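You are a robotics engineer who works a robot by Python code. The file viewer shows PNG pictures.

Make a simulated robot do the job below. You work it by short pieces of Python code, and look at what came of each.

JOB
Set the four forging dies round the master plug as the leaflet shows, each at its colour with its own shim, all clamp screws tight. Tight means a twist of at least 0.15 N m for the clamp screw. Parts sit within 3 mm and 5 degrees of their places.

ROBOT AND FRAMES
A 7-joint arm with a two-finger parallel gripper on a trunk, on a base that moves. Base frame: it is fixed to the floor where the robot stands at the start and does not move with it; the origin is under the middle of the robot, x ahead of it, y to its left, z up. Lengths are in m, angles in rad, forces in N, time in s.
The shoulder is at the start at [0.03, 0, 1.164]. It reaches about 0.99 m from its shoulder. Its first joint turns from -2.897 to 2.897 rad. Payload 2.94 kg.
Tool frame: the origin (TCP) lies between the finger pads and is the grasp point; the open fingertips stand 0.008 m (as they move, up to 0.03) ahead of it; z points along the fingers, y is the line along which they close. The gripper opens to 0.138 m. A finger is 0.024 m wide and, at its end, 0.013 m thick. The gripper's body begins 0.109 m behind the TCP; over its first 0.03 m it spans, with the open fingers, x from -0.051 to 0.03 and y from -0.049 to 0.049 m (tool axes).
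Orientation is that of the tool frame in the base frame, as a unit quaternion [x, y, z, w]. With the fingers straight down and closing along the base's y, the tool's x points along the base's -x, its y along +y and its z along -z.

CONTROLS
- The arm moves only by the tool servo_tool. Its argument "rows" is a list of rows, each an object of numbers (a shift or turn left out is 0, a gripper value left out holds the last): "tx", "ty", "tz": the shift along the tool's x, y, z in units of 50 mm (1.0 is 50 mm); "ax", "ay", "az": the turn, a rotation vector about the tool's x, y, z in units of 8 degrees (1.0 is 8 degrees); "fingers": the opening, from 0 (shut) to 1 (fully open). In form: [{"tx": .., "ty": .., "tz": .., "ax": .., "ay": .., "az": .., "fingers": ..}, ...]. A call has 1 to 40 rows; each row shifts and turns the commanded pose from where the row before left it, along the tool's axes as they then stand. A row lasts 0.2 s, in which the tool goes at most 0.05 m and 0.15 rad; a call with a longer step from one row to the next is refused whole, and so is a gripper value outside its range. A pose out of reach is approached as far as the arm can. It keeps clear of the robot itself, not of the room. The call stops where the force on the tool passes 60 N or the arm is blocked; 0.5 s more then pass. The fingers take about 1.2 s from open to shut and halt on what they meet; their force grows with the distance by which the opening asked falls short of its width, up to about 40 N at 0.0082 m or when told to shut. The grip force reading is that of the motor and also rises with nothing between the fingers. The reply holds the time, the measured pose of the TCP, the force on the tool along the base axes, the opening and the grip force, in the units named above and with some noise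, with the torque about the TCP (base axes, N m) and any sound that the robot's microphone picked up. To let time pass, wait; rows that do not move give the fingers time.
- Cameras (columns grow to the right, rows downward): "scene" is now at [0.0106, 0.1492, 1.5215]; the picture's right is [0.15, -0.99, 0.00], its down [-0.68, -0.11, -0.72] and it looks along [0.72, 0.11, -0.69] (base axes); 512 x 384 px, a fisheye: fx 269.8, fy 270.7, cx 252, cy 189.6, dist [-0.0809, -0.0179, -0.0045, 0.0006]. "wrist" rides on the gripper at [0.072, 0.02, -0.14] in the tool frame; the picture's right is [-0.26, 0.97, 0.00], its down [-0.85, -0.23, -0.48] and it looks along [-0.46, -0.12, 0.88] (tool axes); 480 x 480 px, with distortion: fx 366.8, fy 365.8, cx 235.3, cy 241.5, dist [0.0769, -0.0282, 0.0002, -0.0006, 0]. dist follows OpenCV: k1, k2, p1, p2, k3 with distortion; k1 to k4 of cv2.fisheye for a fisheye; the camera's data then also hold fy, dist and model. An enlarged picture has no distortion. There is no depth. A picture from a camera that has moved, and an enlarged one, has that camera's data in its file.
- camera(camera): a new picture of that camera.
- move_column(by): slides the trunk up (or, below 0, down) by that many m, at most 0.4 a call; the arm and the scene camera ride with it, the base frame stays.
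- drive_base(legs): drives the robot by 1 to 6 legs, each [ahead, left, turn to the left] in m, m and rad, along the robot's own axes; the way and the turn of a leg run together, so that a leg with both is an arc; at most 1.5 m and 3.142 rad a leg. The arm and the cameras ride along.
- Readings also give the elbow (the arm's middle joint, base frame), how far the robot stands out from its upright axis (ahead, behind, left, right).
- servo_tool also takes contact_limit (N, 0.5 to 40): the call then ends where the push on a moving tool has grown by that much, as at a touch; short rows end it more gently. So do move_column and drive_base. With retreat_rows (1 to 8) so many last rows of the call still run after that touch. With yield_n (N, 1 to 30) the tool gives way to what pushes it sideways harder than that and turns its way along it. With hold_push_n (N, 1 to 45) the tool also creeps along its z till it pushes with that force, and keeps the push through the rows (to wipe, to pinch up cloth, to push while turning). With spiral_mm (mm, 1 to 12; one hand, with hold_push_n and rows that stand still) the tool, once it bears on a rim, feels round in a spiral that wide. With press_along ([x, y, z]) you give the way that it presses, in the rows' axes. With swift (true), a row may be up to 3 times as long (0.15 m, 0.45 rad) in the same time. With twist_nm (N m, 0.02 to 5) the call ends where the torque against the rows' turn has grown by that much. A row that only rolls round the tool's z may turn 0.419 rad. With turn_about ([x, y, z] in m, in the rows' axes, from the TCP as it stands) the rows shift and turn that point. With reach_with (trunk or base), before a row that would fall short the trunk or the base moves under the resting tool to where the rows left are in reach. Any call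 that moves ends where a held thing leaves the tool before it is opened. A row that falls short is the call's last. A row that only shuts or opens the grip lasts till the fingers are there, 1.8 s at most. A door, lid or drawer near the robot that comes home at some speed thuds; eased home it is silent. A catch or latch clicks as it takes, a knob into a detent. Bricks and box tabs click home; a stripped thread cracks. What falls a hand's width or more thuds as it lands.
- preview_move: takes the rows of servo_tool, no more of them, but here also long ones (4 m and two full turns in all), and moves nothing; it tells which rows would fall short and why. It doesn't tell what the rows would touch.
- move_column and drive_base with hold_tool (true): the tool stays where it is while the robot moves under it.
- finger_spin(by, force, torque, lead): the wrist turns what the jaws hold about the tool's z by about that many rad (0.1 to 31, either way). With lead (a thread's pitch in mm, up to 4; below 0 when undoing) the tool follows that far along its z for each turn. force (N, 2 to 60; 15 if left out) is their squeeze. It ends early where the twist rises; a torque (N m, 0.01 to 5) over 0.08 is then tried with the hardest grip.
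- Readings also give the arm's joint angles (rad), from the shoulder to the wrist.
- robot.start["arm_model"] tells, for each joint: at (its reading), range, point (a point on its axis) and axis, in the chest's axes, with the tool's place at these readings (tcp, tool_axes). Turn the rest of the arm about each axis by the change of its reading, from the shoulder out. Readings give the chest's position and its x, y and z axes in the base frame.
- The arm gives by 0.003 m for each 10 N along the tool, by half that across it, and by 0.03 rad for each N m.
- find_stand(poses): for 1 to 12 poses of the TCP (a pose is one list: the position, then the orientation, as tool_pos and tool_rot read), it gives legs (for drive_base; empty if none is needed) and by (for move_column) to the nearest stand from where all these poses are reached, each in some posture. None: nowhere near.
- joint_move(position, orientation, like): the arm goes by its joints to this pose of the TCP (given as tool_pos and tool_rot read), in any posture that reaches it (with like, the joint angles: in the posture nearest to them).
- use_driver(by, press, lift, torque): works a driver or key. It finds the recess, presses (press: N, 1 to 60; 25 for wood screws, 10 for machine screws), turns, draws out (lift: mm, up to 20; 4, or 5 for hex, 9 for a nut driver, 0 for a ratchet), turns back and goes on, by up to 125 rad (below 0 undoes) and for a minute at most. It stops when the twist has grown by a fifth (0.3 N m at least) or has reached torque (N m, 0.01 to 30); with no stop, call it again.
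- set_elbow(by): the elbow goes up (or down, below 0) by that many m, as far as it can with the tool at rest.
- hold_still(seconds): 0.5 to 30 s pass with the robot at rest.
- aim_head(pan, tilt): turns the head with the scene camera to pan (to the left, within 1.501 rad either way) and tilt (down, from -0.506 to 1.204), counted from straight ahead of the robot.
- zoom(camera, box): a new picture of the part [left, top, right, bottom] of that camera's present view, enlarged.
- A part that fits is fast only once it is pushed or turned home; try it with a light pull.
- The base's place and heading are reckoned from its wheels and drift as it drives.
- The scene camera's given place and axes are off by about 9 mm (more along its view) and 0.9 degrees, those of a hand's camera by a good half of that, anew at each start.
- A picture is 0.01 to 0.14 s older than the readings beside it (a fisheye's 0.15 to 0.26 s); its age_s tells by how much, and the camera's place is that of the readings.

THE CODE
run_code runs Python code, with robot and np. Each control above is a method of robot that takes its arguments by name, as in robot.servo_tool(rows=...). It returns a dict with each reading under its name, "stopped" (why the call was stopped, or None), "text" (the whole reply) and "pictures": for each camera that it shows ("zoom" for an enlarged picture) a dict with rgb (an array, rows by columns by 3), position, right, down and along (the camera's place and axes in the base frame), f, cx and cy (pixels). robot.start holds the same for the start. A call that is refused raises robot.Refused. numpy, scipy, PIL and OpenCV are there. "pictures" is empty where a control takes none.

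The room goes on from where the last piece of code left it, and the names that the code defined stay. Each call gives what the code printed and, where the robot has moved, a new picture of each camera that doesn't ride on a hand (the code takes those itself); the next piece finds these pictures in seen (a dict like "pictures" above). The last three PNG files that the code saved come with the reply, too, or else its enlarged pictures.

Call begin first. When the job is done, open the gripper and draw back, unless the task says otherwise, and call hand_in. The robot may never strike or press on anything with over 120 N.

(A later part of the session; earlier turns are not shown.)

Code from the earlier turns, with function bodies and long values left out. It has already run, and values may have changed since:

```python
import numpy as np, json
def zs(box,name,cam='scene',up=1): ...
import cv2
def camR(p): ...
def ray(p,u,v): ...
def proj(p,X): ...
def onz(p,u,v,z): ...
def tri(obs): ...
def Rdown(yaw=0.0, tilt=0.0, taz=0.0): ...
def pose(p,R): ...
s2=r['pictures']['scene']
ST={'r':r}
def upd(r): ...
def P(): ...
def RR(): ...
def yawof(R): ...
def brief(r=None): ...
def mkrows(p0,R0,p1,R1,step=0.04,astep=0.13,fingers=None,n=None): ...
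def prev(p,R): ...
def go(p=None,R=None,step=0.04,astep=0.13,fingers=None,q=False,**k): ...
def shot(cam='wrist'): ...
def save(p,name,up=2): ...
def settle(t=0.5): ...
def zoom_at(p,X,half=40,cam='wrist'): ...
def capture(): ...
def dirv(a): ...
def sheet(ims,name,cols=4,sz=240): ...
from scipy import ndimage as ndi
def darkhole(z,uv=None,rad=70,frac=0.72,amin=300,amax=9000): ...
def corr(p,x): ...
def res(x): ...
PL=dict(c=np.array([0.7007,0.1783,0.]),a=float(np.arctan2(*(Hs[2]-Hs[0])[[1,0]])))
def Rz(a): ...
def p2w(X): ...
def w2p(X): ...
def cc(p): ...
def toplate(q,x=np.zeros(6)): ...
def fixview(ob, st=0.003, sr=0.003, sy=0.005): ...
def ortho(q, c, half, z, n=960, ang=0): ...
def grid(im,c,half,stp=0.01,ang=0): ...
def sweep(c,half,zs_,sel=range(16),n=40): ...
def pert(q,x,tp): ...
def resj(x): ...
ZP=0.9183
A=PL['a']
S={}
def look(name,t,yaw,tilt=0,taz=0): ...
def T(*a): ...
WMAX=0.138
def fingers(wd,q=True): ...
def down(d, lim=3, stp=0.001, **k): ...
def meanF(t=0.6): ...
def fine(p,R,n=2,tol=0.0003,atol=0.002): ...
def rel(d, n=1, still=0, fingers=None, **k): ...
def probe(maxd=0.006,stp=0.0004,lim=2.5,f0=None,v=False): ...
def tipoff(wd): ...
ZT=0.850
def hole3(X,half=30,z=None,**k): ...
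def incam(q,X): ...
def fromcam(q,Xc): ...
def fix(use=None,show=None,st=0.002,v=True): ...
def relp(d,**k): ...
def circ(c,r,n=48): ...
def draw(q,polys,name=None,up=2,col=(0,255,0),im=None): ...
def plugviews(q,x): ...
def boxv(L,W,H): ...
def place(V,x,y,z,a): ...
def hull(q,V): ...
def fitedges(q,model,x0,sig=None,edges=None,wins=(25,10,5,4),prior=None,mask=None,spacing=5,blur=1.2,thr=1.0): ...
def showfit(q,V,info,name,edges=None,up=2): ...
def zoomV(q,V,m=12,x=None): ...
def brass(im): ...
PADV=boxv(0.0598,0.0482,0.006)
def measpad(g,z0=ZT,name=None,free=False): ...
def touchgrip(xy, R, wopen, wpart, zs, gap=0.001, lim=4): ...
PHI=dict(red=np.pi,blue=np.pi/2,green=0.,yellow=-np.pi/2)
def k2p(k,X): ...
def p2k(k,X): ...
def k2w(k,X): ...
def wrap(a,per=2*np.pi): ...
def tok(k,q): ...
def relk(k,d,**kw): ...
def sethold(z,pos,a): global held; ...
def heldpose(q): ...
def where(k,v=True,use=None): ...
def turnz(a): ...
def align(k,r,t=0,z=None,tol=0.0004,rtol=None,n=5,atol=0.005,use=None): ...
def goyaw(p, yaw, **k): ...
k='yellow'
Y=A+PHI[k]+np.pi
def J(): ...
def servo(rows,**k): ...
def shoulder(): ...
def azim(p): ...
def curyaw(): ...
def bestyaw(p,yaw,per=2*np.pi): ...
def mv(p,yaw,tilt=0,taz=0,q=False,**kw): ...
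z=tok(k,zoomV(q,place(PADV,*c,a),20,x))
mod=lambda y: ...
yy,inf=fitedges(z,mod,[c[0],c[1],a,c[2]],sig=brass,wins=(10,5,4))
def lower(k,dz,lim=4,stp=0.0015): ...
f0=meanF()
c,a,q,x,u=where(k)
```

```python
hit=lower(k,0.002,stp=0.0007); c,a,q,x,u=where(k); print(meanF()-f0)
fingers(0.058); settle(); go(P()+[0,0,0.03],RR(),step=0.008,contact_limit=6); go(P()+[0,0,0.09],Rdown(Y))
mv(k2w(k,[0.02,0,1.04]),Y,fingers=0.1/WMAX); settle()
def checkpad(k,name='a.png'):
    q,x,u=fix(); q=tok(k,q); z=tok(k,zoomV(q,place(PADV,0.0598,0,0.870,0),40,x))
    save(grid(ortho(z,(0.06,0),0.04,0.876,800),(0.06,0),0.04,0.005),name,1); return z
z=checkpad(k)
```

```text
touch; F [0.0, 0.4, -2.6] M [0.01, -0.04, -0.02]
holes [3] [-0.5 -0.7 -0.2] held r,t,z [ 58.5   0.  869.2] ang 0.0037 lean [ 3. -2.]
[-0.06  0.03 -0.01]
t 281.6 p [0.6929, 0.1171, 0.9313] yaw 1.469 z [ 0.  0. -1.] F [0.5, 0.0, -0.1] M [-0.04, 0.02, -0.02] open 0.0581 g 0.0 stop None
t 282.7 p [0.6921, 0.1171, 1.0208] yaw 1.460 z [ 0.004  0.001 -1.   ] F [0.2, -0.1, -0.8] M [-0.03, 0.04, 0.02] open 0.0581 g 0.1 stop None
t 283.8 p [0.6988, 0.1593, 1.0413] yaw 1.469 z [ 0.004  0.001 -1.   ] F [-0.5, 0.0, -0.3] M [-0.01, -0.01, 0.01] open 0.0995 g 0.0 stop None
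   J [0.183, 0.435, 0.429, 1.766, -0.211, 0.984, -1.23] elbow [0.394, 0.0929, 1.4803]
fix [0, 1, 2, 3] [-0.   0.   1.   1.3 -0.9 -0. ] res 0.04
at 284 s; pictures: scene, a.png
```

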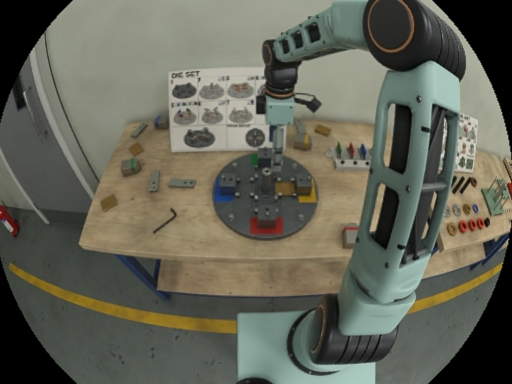

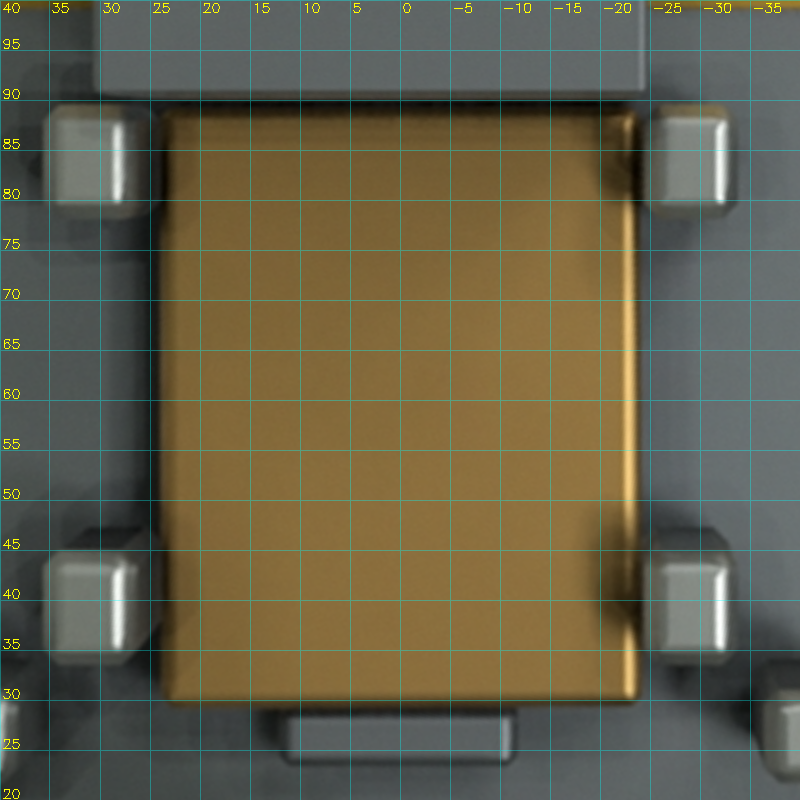

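```python
PADV=boxv(0.0593,0.0478,0.006)
def basepose():
    r=ST['r']; b=r['robot x, y, heading']; return np.array([b[0],b[1],0.]),b[2]
def driveto(px,py,back=0.0):
    b,h=basepose(); t=p2w([px,py,0]); d=Rz(-h)@(t-b); da=PL['a']-h
    legs=[]
    if back>0: legs=[[-back,0,0],[0,float(d[1]),0],[float(d[0]+back),0,0]]
    else: legs=[[0,float(d[1]),0],[float(d[0]),0,0]] if d[0]>0 else [[float(d[0]),0,0],[0,float(d[1]),0]]
    if abs(da)>0.01: legs.insert(len(legs)-1,[0,0,float(da)])
    r=upd(robot.drive_base(legs=legs)); settle(); brief(r); b,h=basepose(); print('base in plate frame',w2p(b),h-PL['a']); return r
def reloc(yaws=(0.,),z=1.08):
    global A
    out=[]
    for yw in yaws:
        mv(p2w(-0.035*dirv(yw)+[0,0,z]),PL['a']+yw,fingers=1.0,q=True); settle()
        q,x,u=fix(st=0.02)
        if len(u)<2: raise RuntimeError('few holes')
        # pose of the plate that makes this picture's correction zero (level plate)
        p=cc(shot()); Rw=camR(p)@camR(q).T; a=np.arctan2(Rw[1,0],Rw[0,0])
        c=fromcam(p,incam(q,[0,0,ZP])); out.append([c[0],c[1],a,c[2]-ZP]); 
        PL['c']=np.array([c[0],c[1],0.]); PL['a']=float(a)
    m=np.mean(out,0); PL['c']=np.array([m[0],m[1],0.]); PL['a']=float(m[2]); A=PL['a']; print(np.array(out))
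PARTS={n:(w2p([x,y,0])[:2],a-A) for n,(x,y,a) in dict(pad4=(0.989,-0.100,0.91),pad1=(0.712,0.712,1.95),pad2=(0.968,0.655,0.66),red=(0.50,-0.05,A),green=(0.845,0.648,-1.4),blue=(1.095,0.568,1.45),yellow=(0.915,0.01,-1.9),c1=(1.085,0.668,-0.5),c2=(0.788,0.546,np.pi+0.05),c3=(0.766,0.445,-1.72),c4=(1.012,-0.005,0.0),key=(0.614,0.487,0)).items()}
mv(p2w([-0.03,0,1.08]),A+0.3)
driveto(-0.458,-0.24); reloc((0.3,1.5))
```

```text
t 286.8 p [0.6732, 0.1829, 1.0787] yaw 0.190 z [-0.01   0.001 -1.   ] F [0.1, -1.3, -1.0] M [0.02, 0.04, 0.03] open 0.1 g 0.0 stop None
   J [-0.028, 0.309, 0.216, 1.796, -0.072, 1.052, -0.01] elbow [0.3571, 0.1229, 1.4968]
t 289.7 p [0.7068, 0.0337, 1.0799] yaw 0.178 z [-0.01   0.001 -1.   ] F [1.0, 0.0, 0.0] M [0.02, -0.02, -0.02] open 0.1 g 0.0 stop None
base in plate frame [-0.454  -0.2344  0.    ] 0.002208988703959469
fix [0, 1, 2, 3] [-0.4 -0.5 -1.4 -0.5 -1.4 -2.6] res 0.05
fix [0, 1, 2, 3] [ 0.6 -0.4  0.6  1.  -0.2  1.7] res 0.02
[[ 0.7008  0.1793 -0.1046  0.0012]
 [ 0.7002  0.1794 -0.1063 -0.0007]]
at 295 s; pictures: scene, 529_zoom.png, 530_zoom.png, 531_zoom.png
```

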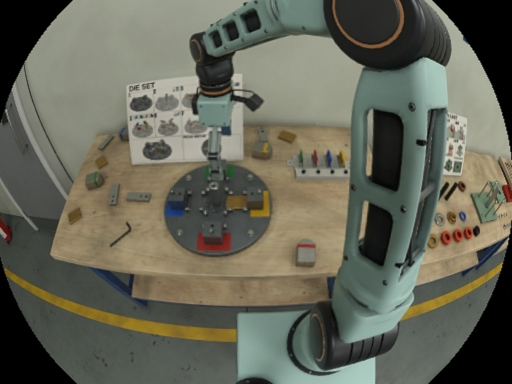

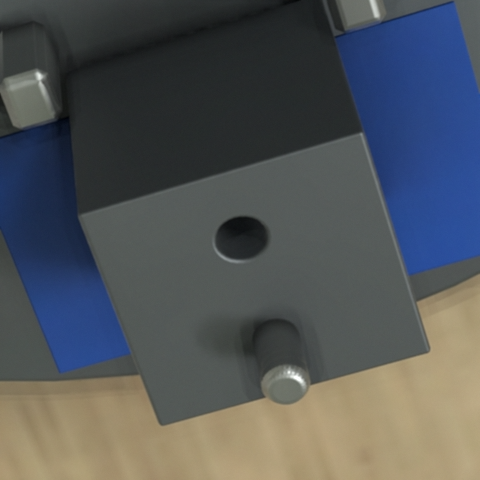

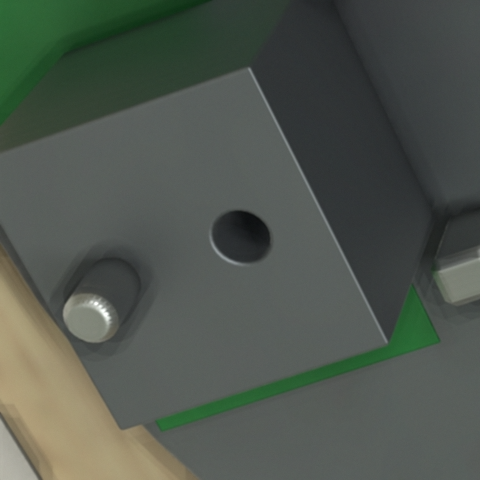

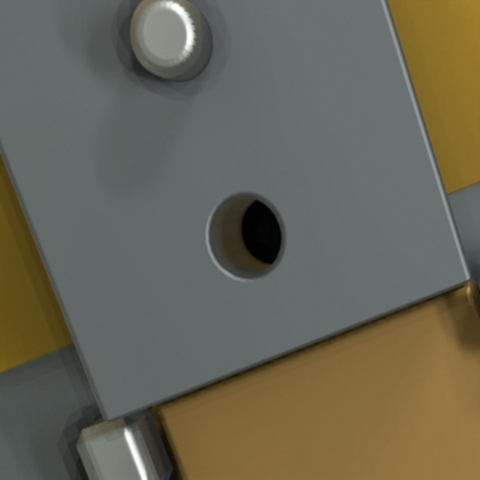

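```python
for uv in [(500,657),(578,790),(462,668),(590,900)]: print(w2p(onz(S['l3'],uv[0]/2,uv[1]/2,0.0)))
for uv in [(10,255),(100,248),(160,237)]: print(w2p(onz(s2,uv[0]/2,uv[1]/2,0.0)))
def tcp_for_tip(tip,R,wd): return np.array(tip)-R[:,2]*tipoff(wd)
Y=-0.66; R=Rdown(Y,0.25,Y)
mv([0.85,-0.08,1.06],Y,0.25,Y,fingers=0.08/WMAX)
mv(tcp_for_tip([0.985,-0.098,0.92],R,0.08),Y,0.25,Y); settle()
g,z=measpad([0.989,-0.100,0.91],name='a.png'); save(shot(),'b.png')
```

```text
[0.2924 1.3415 0.    ]
[0.2914 1.8062 0.    ]
[0.3803 1.3349 0.    ]
[0.4174 2.2192 0.    ]
[0.4282 3.5084 0.    ]
[0.3365 1.9765 0.    ]
[0.3641 1.503  0.    ]
t 298.5 p [0.8519, -0.0807, 1.0575] yaw -0.659 z [ 0.197 -0.153 -0.968] F [-0.9, -0.2, 0.4] M [-0.03, 0.02, -0.02] open 0.0798 g 0.1 stop None
   J [-0.124, 0.56, -0.089, 1.489, -0.124, 0.892, 0.674] elbow [0.4729, -0.0149, 1.4523]
t 300.0 p [0.9802, -0.0932, 0.946] yaw -0.657 z [ 0.192 -0.151 -0.97 ] F [-0.3, -0.3, 0.1] M [-0.04, -0.01, -0.01] open 0.0798 g 0.1 stop None
   J [-0.079, 1.103, -0.07, 0.819, -0.091, 1.023, 0.644] elbow [0.5894, -0.0271, 1.2948]
code31:35: RuntimeWarning: Mean of empty slice.
  return x,dict(n=int(ok.sum()),inl=round(float((np.abs(r)<1.5).mean()),2),pts=tg[ok])
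numpy/_core/_methods.py:144: RuntimeWarning: invalid value encountered in scalar divide
  ret = ret.dtype.type(ret / rcount)
pad [1.7297 0.8521 0.9255] 0 nan
at 300 s; pictures: scene, a.png, b.png
```

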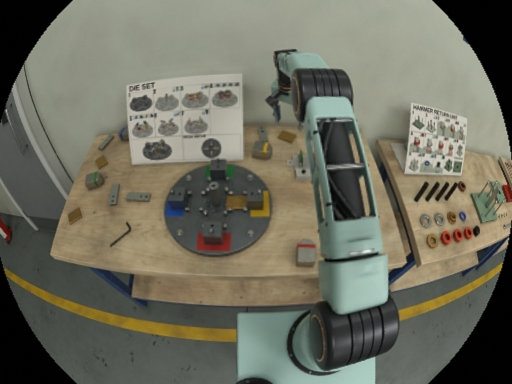

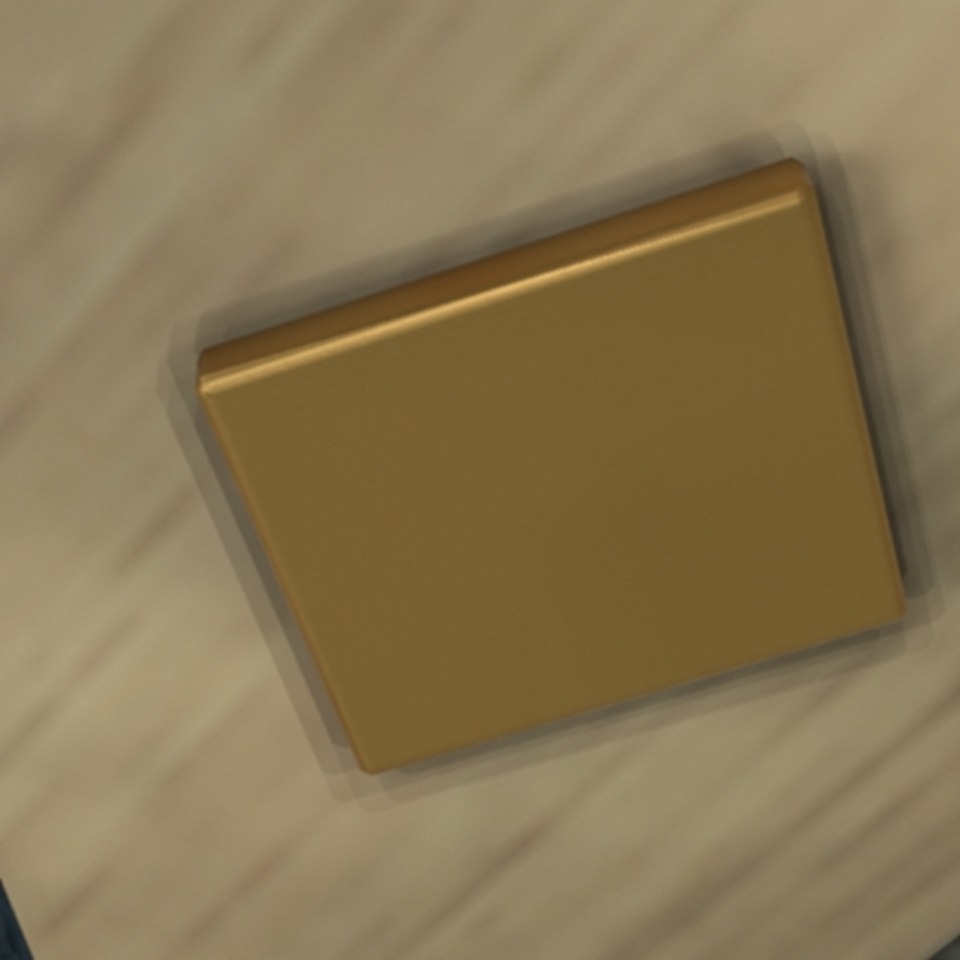

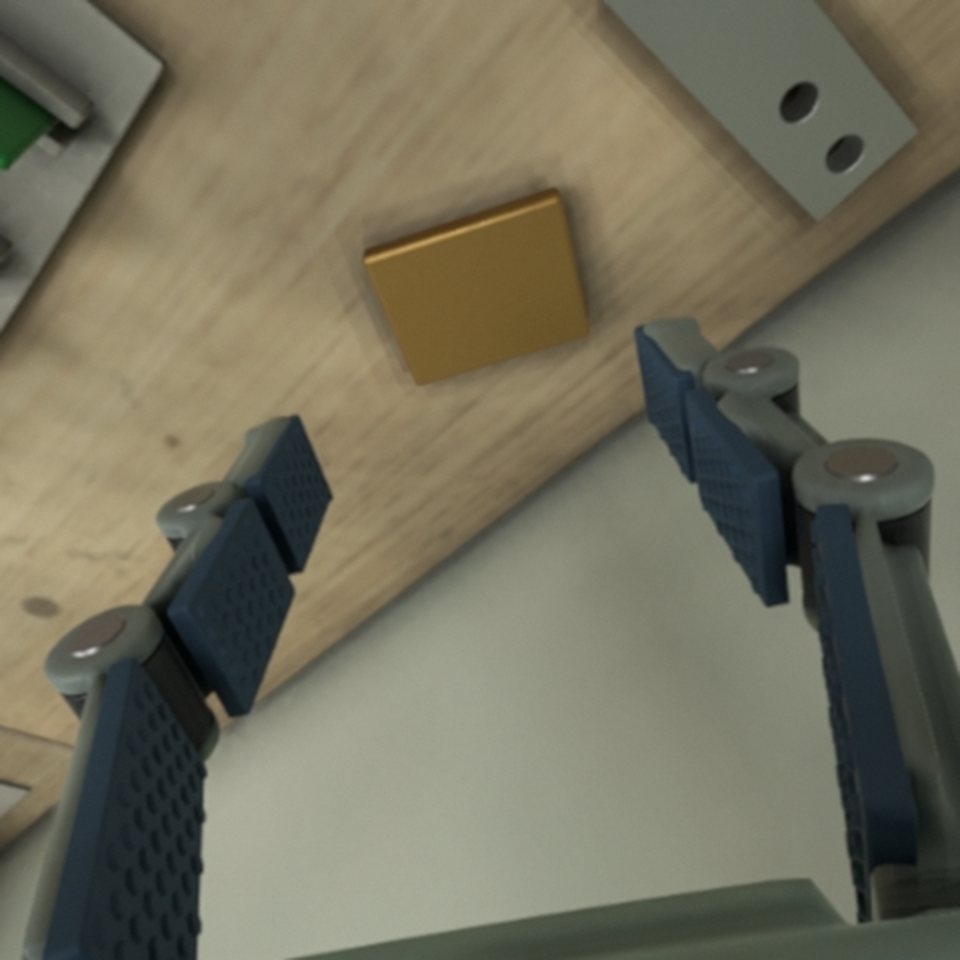

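```python
def coarsepad(g,z0=ZT):
    q=cc(shot()); n=240; h=0.06; im=ortho(q,g,h,z0+0.004,n).astype(np.float32); b=cv2.GaussianBlur(brass(im),(0,0),1)
    m=b>(np.percentile(b,90)+np.percentile(b,40))/2; m=ndi.binary_opening(m,iterations=3); lab,nn=ndi.label(m)
    i=1+np.argmax([(lab==i).sum() for i in range(1,nn+1)]); yy,xx=np.nonzero(lab==i)
    Pts=np.stack([g[0]+h-(yy+.5)*2*h/n,g[1]+h-(xx+.5)*2*h/n],1).astype(np.float32)
    (cx,cy),(w_,h_),an=cv2.minAreaRect(Pts*1000); an=np.radians(an)+(np.pi/2 if h_>w_ else 0)
    print('coarse',round(cx,1),round(cy,1),round(max(w_,h_),1),round(min(w_,h_),1),round(an,3))
    return np.array([cx/1000,cy/1000,g[2]+wrap(an-g[2],np.pi)])
g=coarsepad([0.989,-0.1,0.91]); g,z=measpad(g,name='a.png')
Y=g[2]-np.pi/2; R=Rdown(Y,0.25,Y); tip=np.array([g[0],g[1],ZT+0.003])+0.004*dirv(Y)
prev(tcp_for_tip(tip,R,0.074),R)
```

```text
coarse 993.3 -95.1 60.4 50.5 0.953
pad [ 0.9938 -0.0952  0.9534] 204 1.0
every row is in reach
at 300 s; pictures: scene, a.png
```

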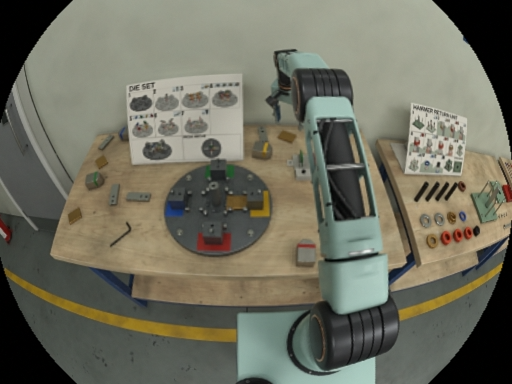

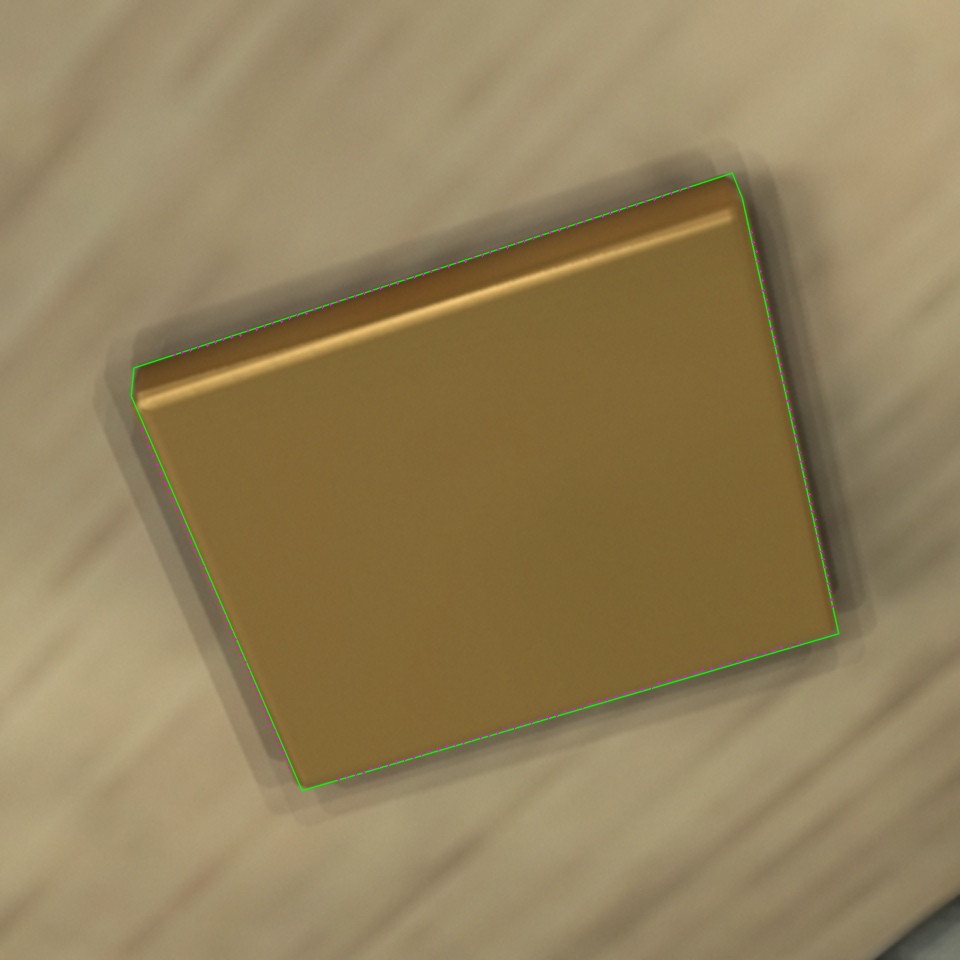

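```python
t=tcp_for_tip(tip,R,0.074)
go(t+[0,0,0.03],R,fingers=0.074/WMAX); settle(); g,z=measpad(g); tip=np.array([g[0],g[1],ZT+0.003])+0.004*dirv(Y); t=tcp_for_tip(tip,R,0.074)
ok=touchgrip(t[:2],R,0.074,0.059,ZT+0.0022,gap=0.0005); print(ok)
if ok:
    fingers(0.062); fingers(0.0); settle(); brief(); zg=P()[2]
    go(P()+[0,0,0.015],R,step=0.005); go(P()+[0,0,0.10],R); save(shot(),'a.png')
```

```text
t 301.3 p [0.9903, -0.0935, 0.9096] yaw -0.621 z [ 0.197 -0.145 -0.97 ] F [-0.3, -0.2, -0.5] M [0.04, 0.04, 0.0] open 0.074 g 0.0 stop None
pad [ 0.9955 -0.0955  0.9536] 209 0.79
t 306.7 p [0.9938, -0.0942, 0.881] yaw -0.621 z [ 0.198 -0.143 -0.97 ] F [-0.2, 0.6, 0.1] M [0.03, 0.02, 0.0] open 0.074 g 0.0 stop stopped in row 9: the force on the tool changed by as much as was asked; the commanded pose now lies on the row's line, as far along as the tool got
touch at 0.0016866666666667252
True
t 309.3 p [0.9933, -0.093, 0.8808] yaw -0.612 z [ 0.201 -0.143 -0.969] F [-1.0, -0.2, -0.4] M [0.01, 0.01, -0.01] open 0.0596 g 38.9 stop None
t 310.5 p [0.9934, -0.0927, 0.8969] yaw -0.621 z [ 0.2   -0.143 -0.969] F [-0.4, 0.0, -1.3] M [0.02, -0.01, 0.02] open 0.0596 g 39.6 stop None
t 311.9 p [0.9931, -0.0921, 0.9957] yaw -0.623 z [ 0.206 -0.143 -0.968] F [-0.1, -0.3, -2.0] M [0.03, -0.02, -0.03] open 0.0596 g 38.6 stop None
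at 312 s; pictures: scene, a.png
```

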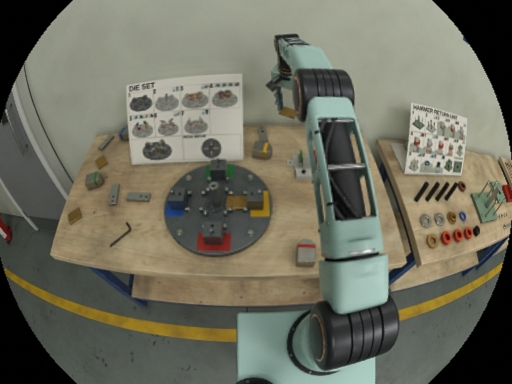

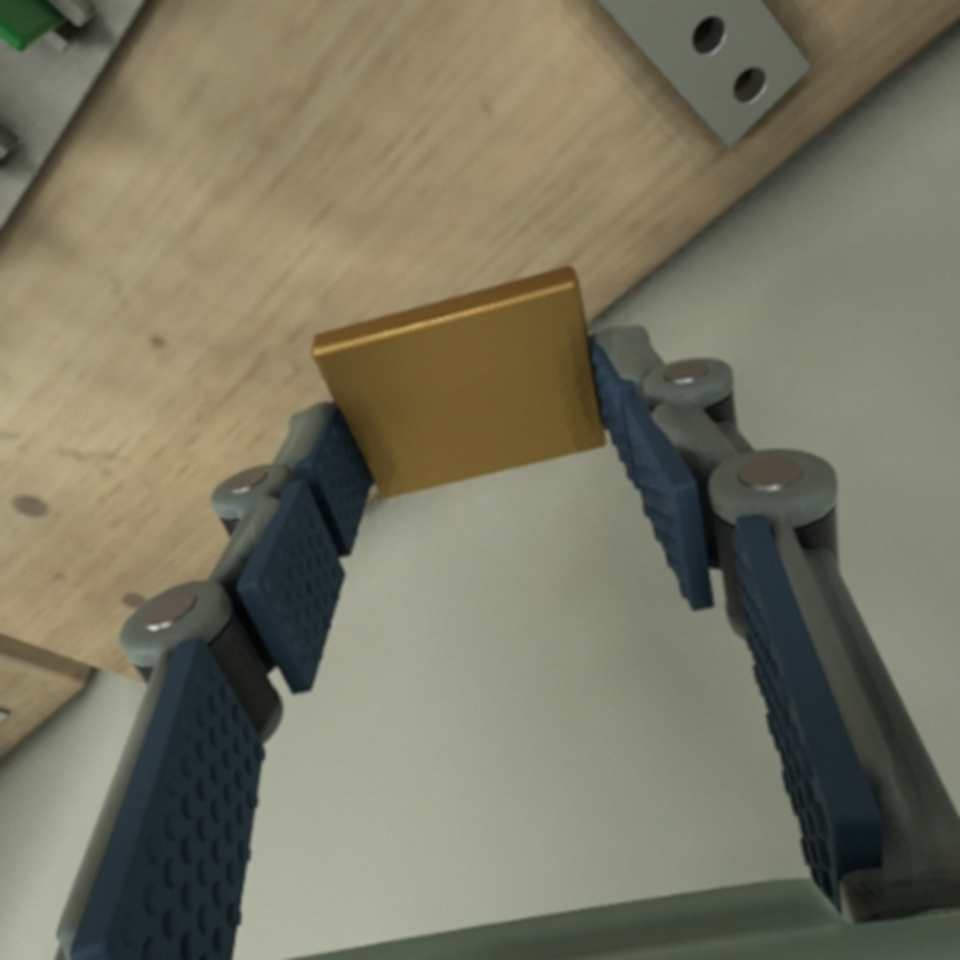

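```python
PADV=boxv(0.0597,0.048,0.006)
def setdown(xy,R,zg,wopen):
    go([xy[0],xy[1],P()[2]],R,q=True); go([xy[0],xy[1],zg+0.02],R,q=True,step=0.025); settle()
    go([xy[0],xy[1],zg+0.005],R,step=0.005,contact_limit=5,q=True)
    if not ST['r']['stopped']: rel([0,0,-0.010],n=10,contact_limit=4)
    brief(); 
    if abs(P()[2]-zg)>0.004: raise RuntimeError('set down at wrong height')
    fingers(wopen); go(P()+[0,0,0.02],R,step=0.007,q=True); go(P()+[0,0,0.06],R,q=True)
off=g[:2]-P()[:2]
setdown([0.68,-0.11],R,zg,0.075)
def pickpad(g,yawpref=None):
    Y=bestyaw([g[0],g[1],0],g[2],np.pi) if yawpref is None else yawpref+wrap(g[2]-yawpref,np.pi)
    g=np.array([g[0],g[1],Y]); mv([g[0],g[1],0.96],Y,fingers=0.075/WMAX); settle()
    g=coarsepad(g); g,z=measpad(g); t=g[:2]-0.0035*dirv(g[2])[:2]
    go([t[0],t[1],0.903],Rdown(g[2]),fingers=0.062/WMAX,step=0.02,q=True); settle(); g,z=measpad(g); Y=g[2]
    t=g[:2]-0.0035*dirv(Y)[:2]
    if not touchgrip(t,Rdown(Y),0.062,0.048,ZT+0.0005,gap=0.0006): raise RuntimeError('no grip')
    fingers(0.05); fingers(0.0); settle(); brief()
    if abs(ST['r']['opening']-0.048)>0.002: raise RuntimeError('bad grip')
    g,z=measpad(g,free=True,name='a.png'); sethold(z,[g[0],g[1],g[3]],g[2]); print('tool-pad',Rz(-Y)@(P()-[g[0],g[1],g[3]]))
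    go(P()+[0,0,0.015],Rdown(Y),step=0.005,q=True); go(P()+[0,0,0.13],Rdown(Y))
    g2=heldpose(cc(shot())); 
pickpad([0.68+off[0],-0.11+off[1],g[2]])
```

```text
t 318.7 p [0.6793, -0.1093, 0.881] yaw -0.619 z [ 0.2   -0.143 -0.969] F [0.0, 0.1, 0.6] M [-0.01, 0.06, 0.0] open 0.0596 g 38.8 stop stopped in row 7: the force on the tool changed by as much as was asked; the commanded pose now lies on the row's line, as far along as the tool got
t 324.3 p [0.6817, -0.1155, 0.9597] yaw 0.956 z [-0.005  0.002 -1.   ] F [0.1, -0.4, 0.2] M [0.0, -0.04, 0.0] open 0.0752 g 0.0 stop None
   J [0.421, 0.476, 0.358, 1.977, -0.241, 0.735, -0.983] elbow [0.4257, -0.1012, 1.4689]
coarse 681.0 -109.0 61.4 48.8 0.951
pad [ 0.6806 -0.1088  0.9523] 209 1.0
pad [ 0.6805 -0.1084  0.9516] 223 0.99
t 331.1 p [0.6786, -0.1116, 0.8788] yaw 0.953 z [ 0.004  0.002 -1.   ] F [0.8, -0.4, 0.5] M [-0.01, 0.01, -0.01] open 0.0621 g 0.0 stop stopped in row 10: the force on the tool changed by as much as was asked; the commanded pose now lies on the row's line, as far along as the tool got
touch at -0.00017333333333324763
t 333.6 p [0.6791, -0.1102, 0.8808] yaw 0.953 z [ 0.004  0.002 -1.   ] F [0.5, -0.3, 0.4] M [-0.01, -0.04, 0.01] open 0.048 g 38.7 stop None
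pad [ 0.6816 -0.1093  0.9565  0.8493] 228 0.99
tool-pad [-0.0022  0.0016  0.0315]
t 336.0 p [0.6787, -0.111, 1.0263] yaw 0.949 z [ 0.002 -0.004 -1.   ] F [0.4, 0.7, -1.5] M [0.02, 0.03, 0.03] open 0.048 g 38.6 stop None
at 336 s; pictures: scene, a.png
```

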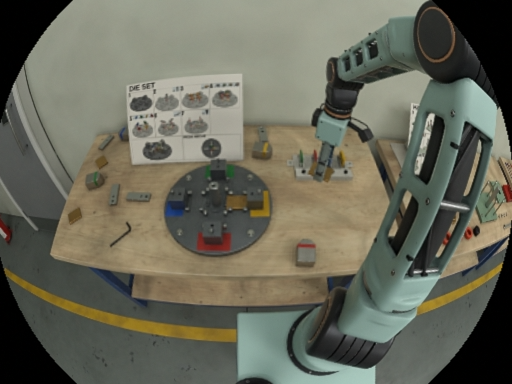

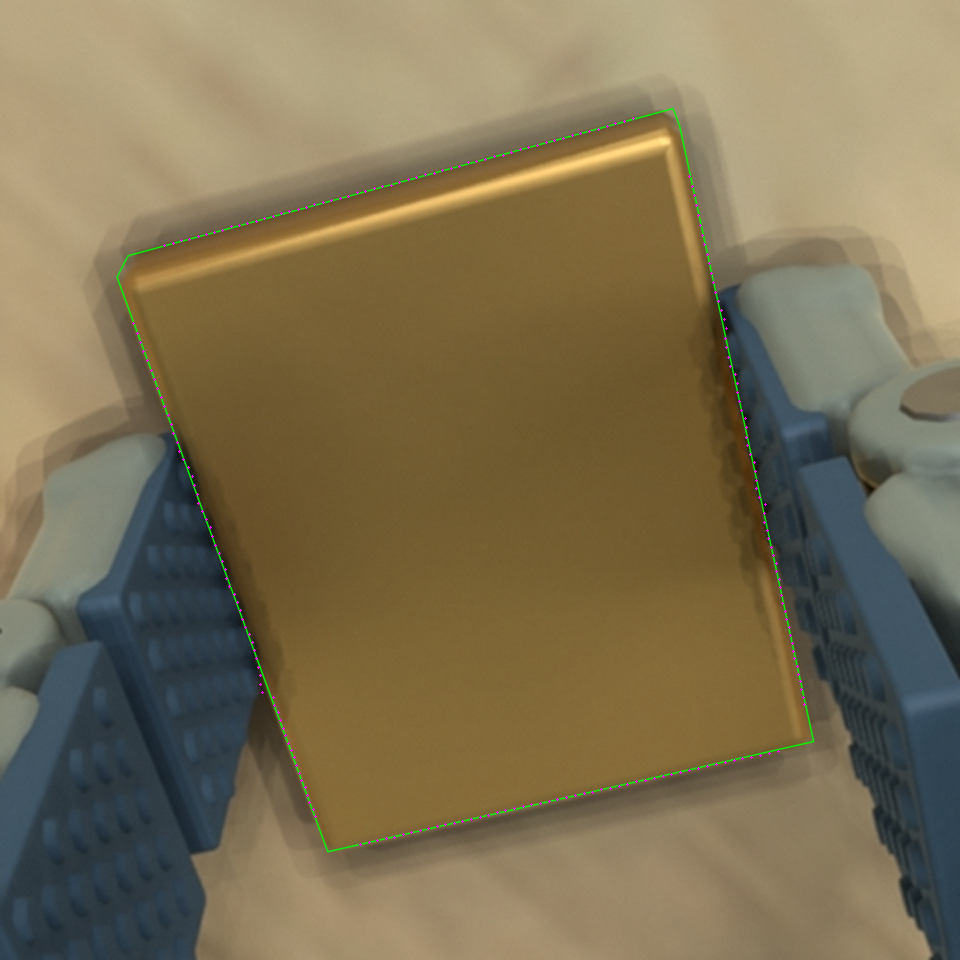

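```python
def remeasure(k,V,sig,name='a.png',wins=(14,8,5,4),zfree=True,edges=None,mask=None,show=True):
    c,a,q,x,u=where(k); _,R=heldpose(q); a=np.arctan2(R[1,0],R[0,0])
    z=tok(k,zoomV(q,place(V,*c,a),20,x)); mod=lambda y: place(V,y[0],y[1],y[3],y[2])
    yy,inf=fitedges(z,mod,[c[0],c[1],a,c[2]],sig=sig,wins=wins,prior=[0.01,0.01,0.1,0.0003 if zfree else 1e-6],edges=edges,mask=mask)
    print('re-measured',(yy[[0,1,3]]*1000).round(1),round(wrap(yy[2],np.pi),4),inf['n'],inf['inl'])
    if show: showfit(z,mod(yy),inf,name,edges=edges)
    if inf['inl']>0.6 and np.linalg.norm(yy[[0,1,3]]-c)<0.004: sethold(z,yy[[0,1,3]],yy[2])
    else: raise RuntimeError('in-hand fit poor')
def placepad(k):
    Y=A+PHI[k]+np.pi
    mv(k2w(k,[0.059,0,1.04]),Y); mv(k2w(k,[0.059,0,0.96]),Y,step=0.02)
    remeasure(k,PADV,brass); c,a,q,x,u=where(k)
    relk(k,[0.057-c[0],-c[1],0.895-c[2]],n=8,contact_limit=4)
    c,a,q,x,good=align(k,0.0588,0,rtol=0.0008)
    f0=meanF(); hit=lower(k,c[2]-0.8665); c,a,q,x,u=where(k); print(meanF()-f0); save(q,'b.png')
    return c[2]<0.8725
def leave(k,wopen):
    Y=curyaw(); fingers(wopen); settle(); r=go(P()+[0,0,0.03],RR(),step=0.008,contact_limit=6,q=True)
    if r['stopped']: brief(); raise RuntimeError('stopped on leaving')
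    go([P()[0],P()[1],1.03],Rdown(Y),q=True)
    mv(k2w(k,[0.02,0,1.05]),Y,fingers=0.1/WMAX,q=True); settle()
k='green'
if placepad(k): leave(k,0.058); checkpad(k,'c.png')
```

```text
t 339.8 p [0.7572, 0.1717, 1.0395] yaw 3.038 z [ 0.006  0.002 -1.   ] F [-0.5, 0.9, -2.0] M [-0.02, 0.01, 0.0] open 0.048 g 38.6 stop None
   J [0.096, 0.695, 0.836, 1.541, -0.548, 1.148, -2.292] elbow [0.5013, -0.0393, 1.4262]
t 341.0 p [0.7595, 0.1735, 0.9581] yaw 3.038 z [ 0.004  0.002 -1.   ] F [0.4, 0.3, -1.7] M [0.0, 0.01, 0.03] open 0.048 g 38.9 stop None
   J [0.051, 0.805, 0.759, 1.599, -0.632, 0.997, -2.234] elbow [0.5303, -0.0351, 1.3978]
holes [0, 2, 3] [0.2 1.7 0.6] held r,t,z [ 55.9   2.3 928.1] ang 0.0013 lean [8. 4.]
re-measured [ 55.8   2.4 927.6] 0.0008 227 0.79
holes [0, 2, 3] [0.1 1.8 0.6] held r,t,z [ 55.8   2.5 927.8] ang 0.0006 lean [-1. -0.]
holes [2] [-0.   0.9  0.1] held r,t,z [ 57.4   0.9 895.8] ang 0.0014 lean [-4. -1.]
holes [2] [-0.  -0.7 -0.1] held r,t,z [ 58.5  -0.1 895.3] ang 0.0004 lean [-4. -1.]
  touch; F [0.6, -0.2, -0.3] M [0.03, -0.09, 0.03]
holes [2] [ 0.1 -0.5 -0.1] held r,t,z [ 58.9   0.5 868.6] ang 0.0008 lean [-4. -4.]
[-0.08  0.22  1.98]
fix [0, 1, 2, 3] [-0.  -0.6 -0.7  0.6  0.5 -0.5] res 0.02
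at 357 s; pictures: scene, a.png, b.png, c.png
```

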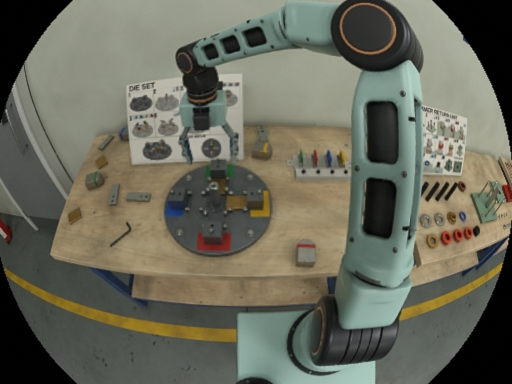

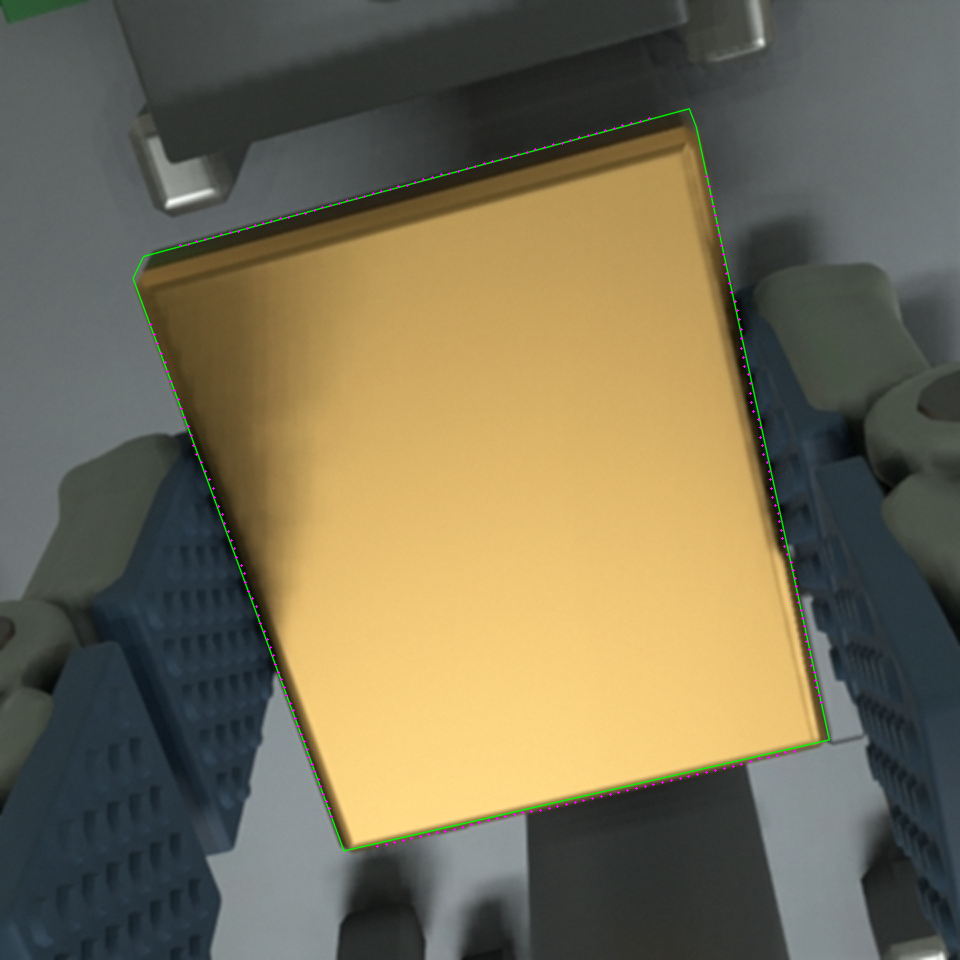

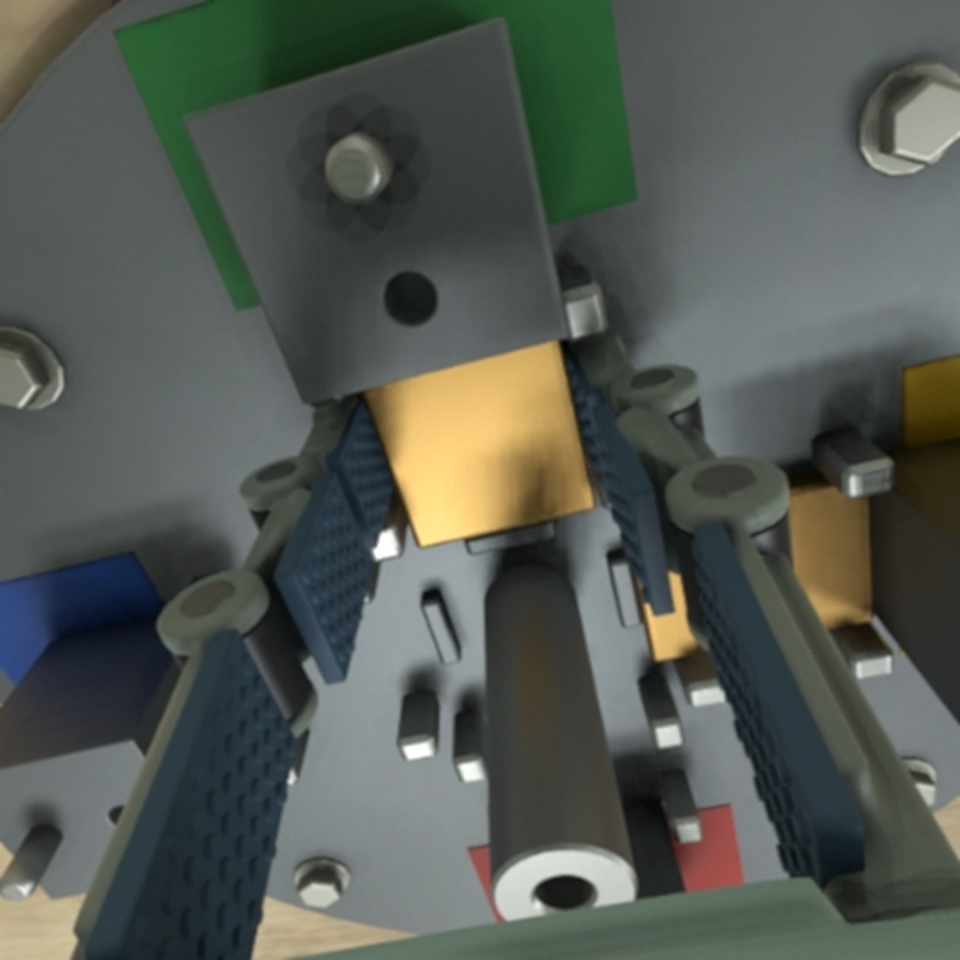

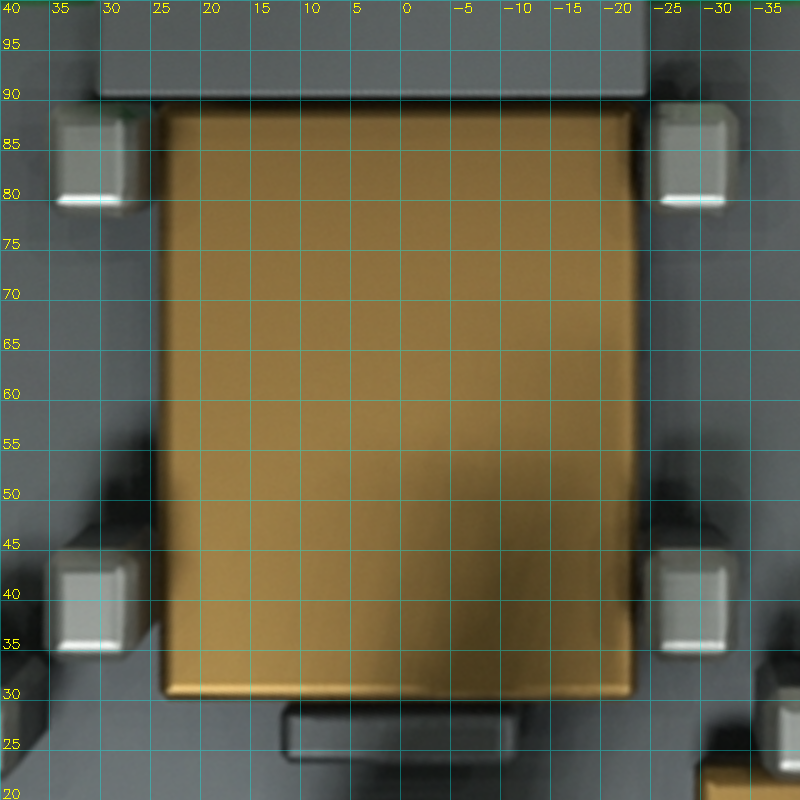

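```python
mv(p2w([-0.04,-0.05,1.09]),A+0.3)
driveto(-0.458,0.38,back=0.05)
mv(p2w([-0.05,0.25,1.10]),A-0.3)
reloc((-0.3,-1.5)); save(shot(),'a.png',1)
```

```text
t 362.6 p [0.6561, 0.1343, 1.0905] yaw 0.188 z [ 0.    -0.002 -1.   ] F [-1.2, 0.0, 0.7] M [-0.01, -0.02, -0.02] open 0.1001 g 0.1 stop None
   J [-0.155, 0.227, 0.351, 1.885, -0.094, 1.045, 0.251] elbow [0.3642, 0.0045, 1.5076]
t 369.6 p [0.7147, 0.7299, 1.0902] yaw 0.192 z [ 0.    -0.004 -1.   ] F [0.4, 0.2, -0.1] M [-0.01, -0.02, -0.01] open 0.1001 g 0.0 stop None
base in plate frame [-0.4604  0.3631  0.    ] 0.0024277134184711863
t 372.1 p [0.6769, 0.4341, 1.1006] yaw -0.405 z [-0.     0.008 -1.   ] F [-0.2, 0.8, -0.3] M [0.0, -0.02, -0.01] open 0.1001 g 0.1 stop None
   J [0.274, 0.115, -0.01, 1.984, 0.009, 1.045, 0.009] elbow [0.3817, 0.5546, 1.5226]
fix [0, 1, 2, 3] [-0.4  0.6 -0.3 -0.4 -0.7 -2.5] res 0.05
fix [0, 1, 2, 3] [-0.3 -0.8 -0.2 -0.6  0.3  2.3] res 0.05
[[ 0.7008  0.1791 -0.1029  0.0003]
 [ 0.701   0.18   -0.1052  0.0001]]
at 377 s; pictures: scene, a.png
```

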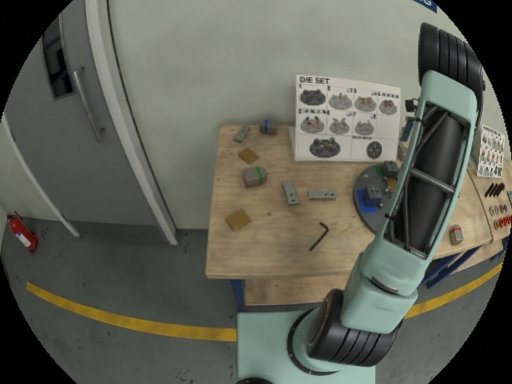

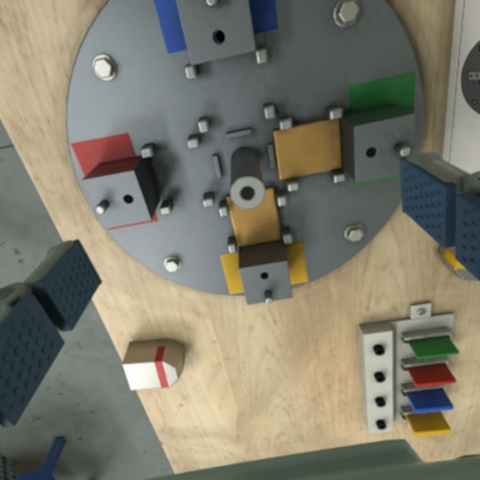

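```python
cs=np.array([onz(S['l3'],u/2,v/2,0.856) for u,v in [(518,474),(603,519),(557,575),(475,532)]]); print(cs, np.linalg.norm(cs[1]-cs[0]),np.linalg.norm(cs[2]-cs[1]))
d=cs[1]-cs[0] if np.linalg.norm(cs[1]-cs[0])>np.linalg.norm(cs[2]-cs[1]) else cs[2]-cs[1]
g=[*cs.mean(0)[:2],np.arctan2(d[1],d[0])]; print(g)
mv([g[0],g[1],1.06],bestyaw([*g[:2],0],g[2],np.pi))
pickpad(g)
k='red'
if placepad(k): leave(k,0.058); checkpad(k,'c.png')
```

```text
[[0.7004 0.6785 0.856 ]
 [0.6731 0.7292 0.856 ]
 [0.714  0.7506 0.856 ]
 [0.7403 0.699  0.856 ]] 0.057626306900486694 0.046137574685899164
[np.float64(0.7069258356447439), np.float64(0.7143318880365652), np.float64(2.064143921207765)]
t 380.3 p [0.7076, 0.7153, 1.0586] yaw -1.078 z [ 0.002 -0.004 -1.   ] F [0.4, 0.0, 0.5] M [0.04, 0.02, -0.05] open 0.1382 g 0.1 stop None
   J [-0.428, 0.222, 0.009, 1.974, -0.009, 0.944, 1.412] elbow [0.4211, 0.6183, 1.5092]
t 381.4 p [0.7072, 0.7146, 0.9594] yaw -1.078 z [-0.003  0.007 -1.   ] F [-1.3, -0.3, -0.1] M [-0.02, 0.02, -0.01] open 0.0747 g 0.2 stop None
   J [-0.419, 0.396, 0.009, 2.072, 0.007, 0.674, 1.393] elbow [0.4784, 0.6332, 1.4833]
coarse 707.2 717.3 61.5 49.8 2.084
pad [ 0.7074  0.7174 -1.0636] 207 0.76
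pad [ 0.708   0.7166 -1.066 ] 221 0.99
t 388.4 p [0.7056, 0.7212, 0.8792] yaw -1.059 z [ 0.  0. -1.] F [0.8, 0.2, 0.9] M [0.0, -0.06, 0.02] open 0.0615 g 0.0 stop stopped in row 10: the force on the tool changed by as much as was asked; the commanded pose now lies on the row's line, as far along as the tool got
touch at 0.00022666666666670832
t 390.8 p [0.7038, 0.7203, 0.8807] yaw -1.059 z [ 0.  0. -1.] F [0.4, -0.1, 0.2] M [-0.01, 0.0, -0.02] open 0.048 g 38.6 stop None
pad [ 0.7077  0.7152 -1.0616  0.8505] 228 0.89
tool-pad [-0.0064 -0.001   0.0302]
t 393.3 p [0.7036, 0.7223, 1.0262] yaw -1.068 z [-0.001 -0.002 -1.   ] F [-0.6, 0.1, -2.7] M [-0.03, 0.01, -0.01] open 0.048 g 38.5 stop None
t 396.6 p [0.6458, 0.1831, 1.0357] yaw -0.100 z [ 0.006 -0.    -1.   ] F [-0.6, -0.1, -1.3] M [-0.01, 0.0, -0.03] open 0.048 g 39.2 stop None
   J [0.611, 0.51, -0.216, 1.627, 0.131, 1.016, -0.874] elbow [0.4612, 0.4417, 1.4662]
t 397.8 p [0.6422, 0.1865, 0.9624] yaw -0.102 z [-0.004  0.    -1.   ] F [-0.1, -0.2, -2.0] M [-0.01, 0.01, -0.04] open 0.048 g 38.9 stop None
   J [0.62, 0.611, -0.199, 1.7, 0.15, 0.848, -0.887] elbow [0.4794, 0.4238, 1.4413]
holes [0, 1, 2] [-1.2  0.   0.4] held r,t,z [ 53.9  -1.3 932.4] ang 0.0018 lean [-4. -0.]
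re-measured [ 53.9  -1.2 932.2] -0.0 228 0.94
holes [0, 1, 2] [-1.1  0.   0.4] held r,t,z [ 53.9  -1.2 932.2] ang -0.0000 lean [-0.  0.]
holes [0] [ 0. -0.  0.] held r,t,z [ 59.3  -0.4 894.3] ang -0.0019 lean [0. 1.]
  touch; F [0.1, 0.1, -2.3] M [0.0, 0.01, -0.02]
holes [0] [ 0.6 -0.8  0.2] held r,t,z [ 58.1   0.  869.3] ang -0.0015 lean [-1.  2.]
[-0.51 -0.08 -0.67]
fix [0, 1, 2, 3] [-0.  -0.  -0.5  0.7  0.6  2.4] res 0.05
at 413 s; pictures: scene, a.png, b.png, c.png
```

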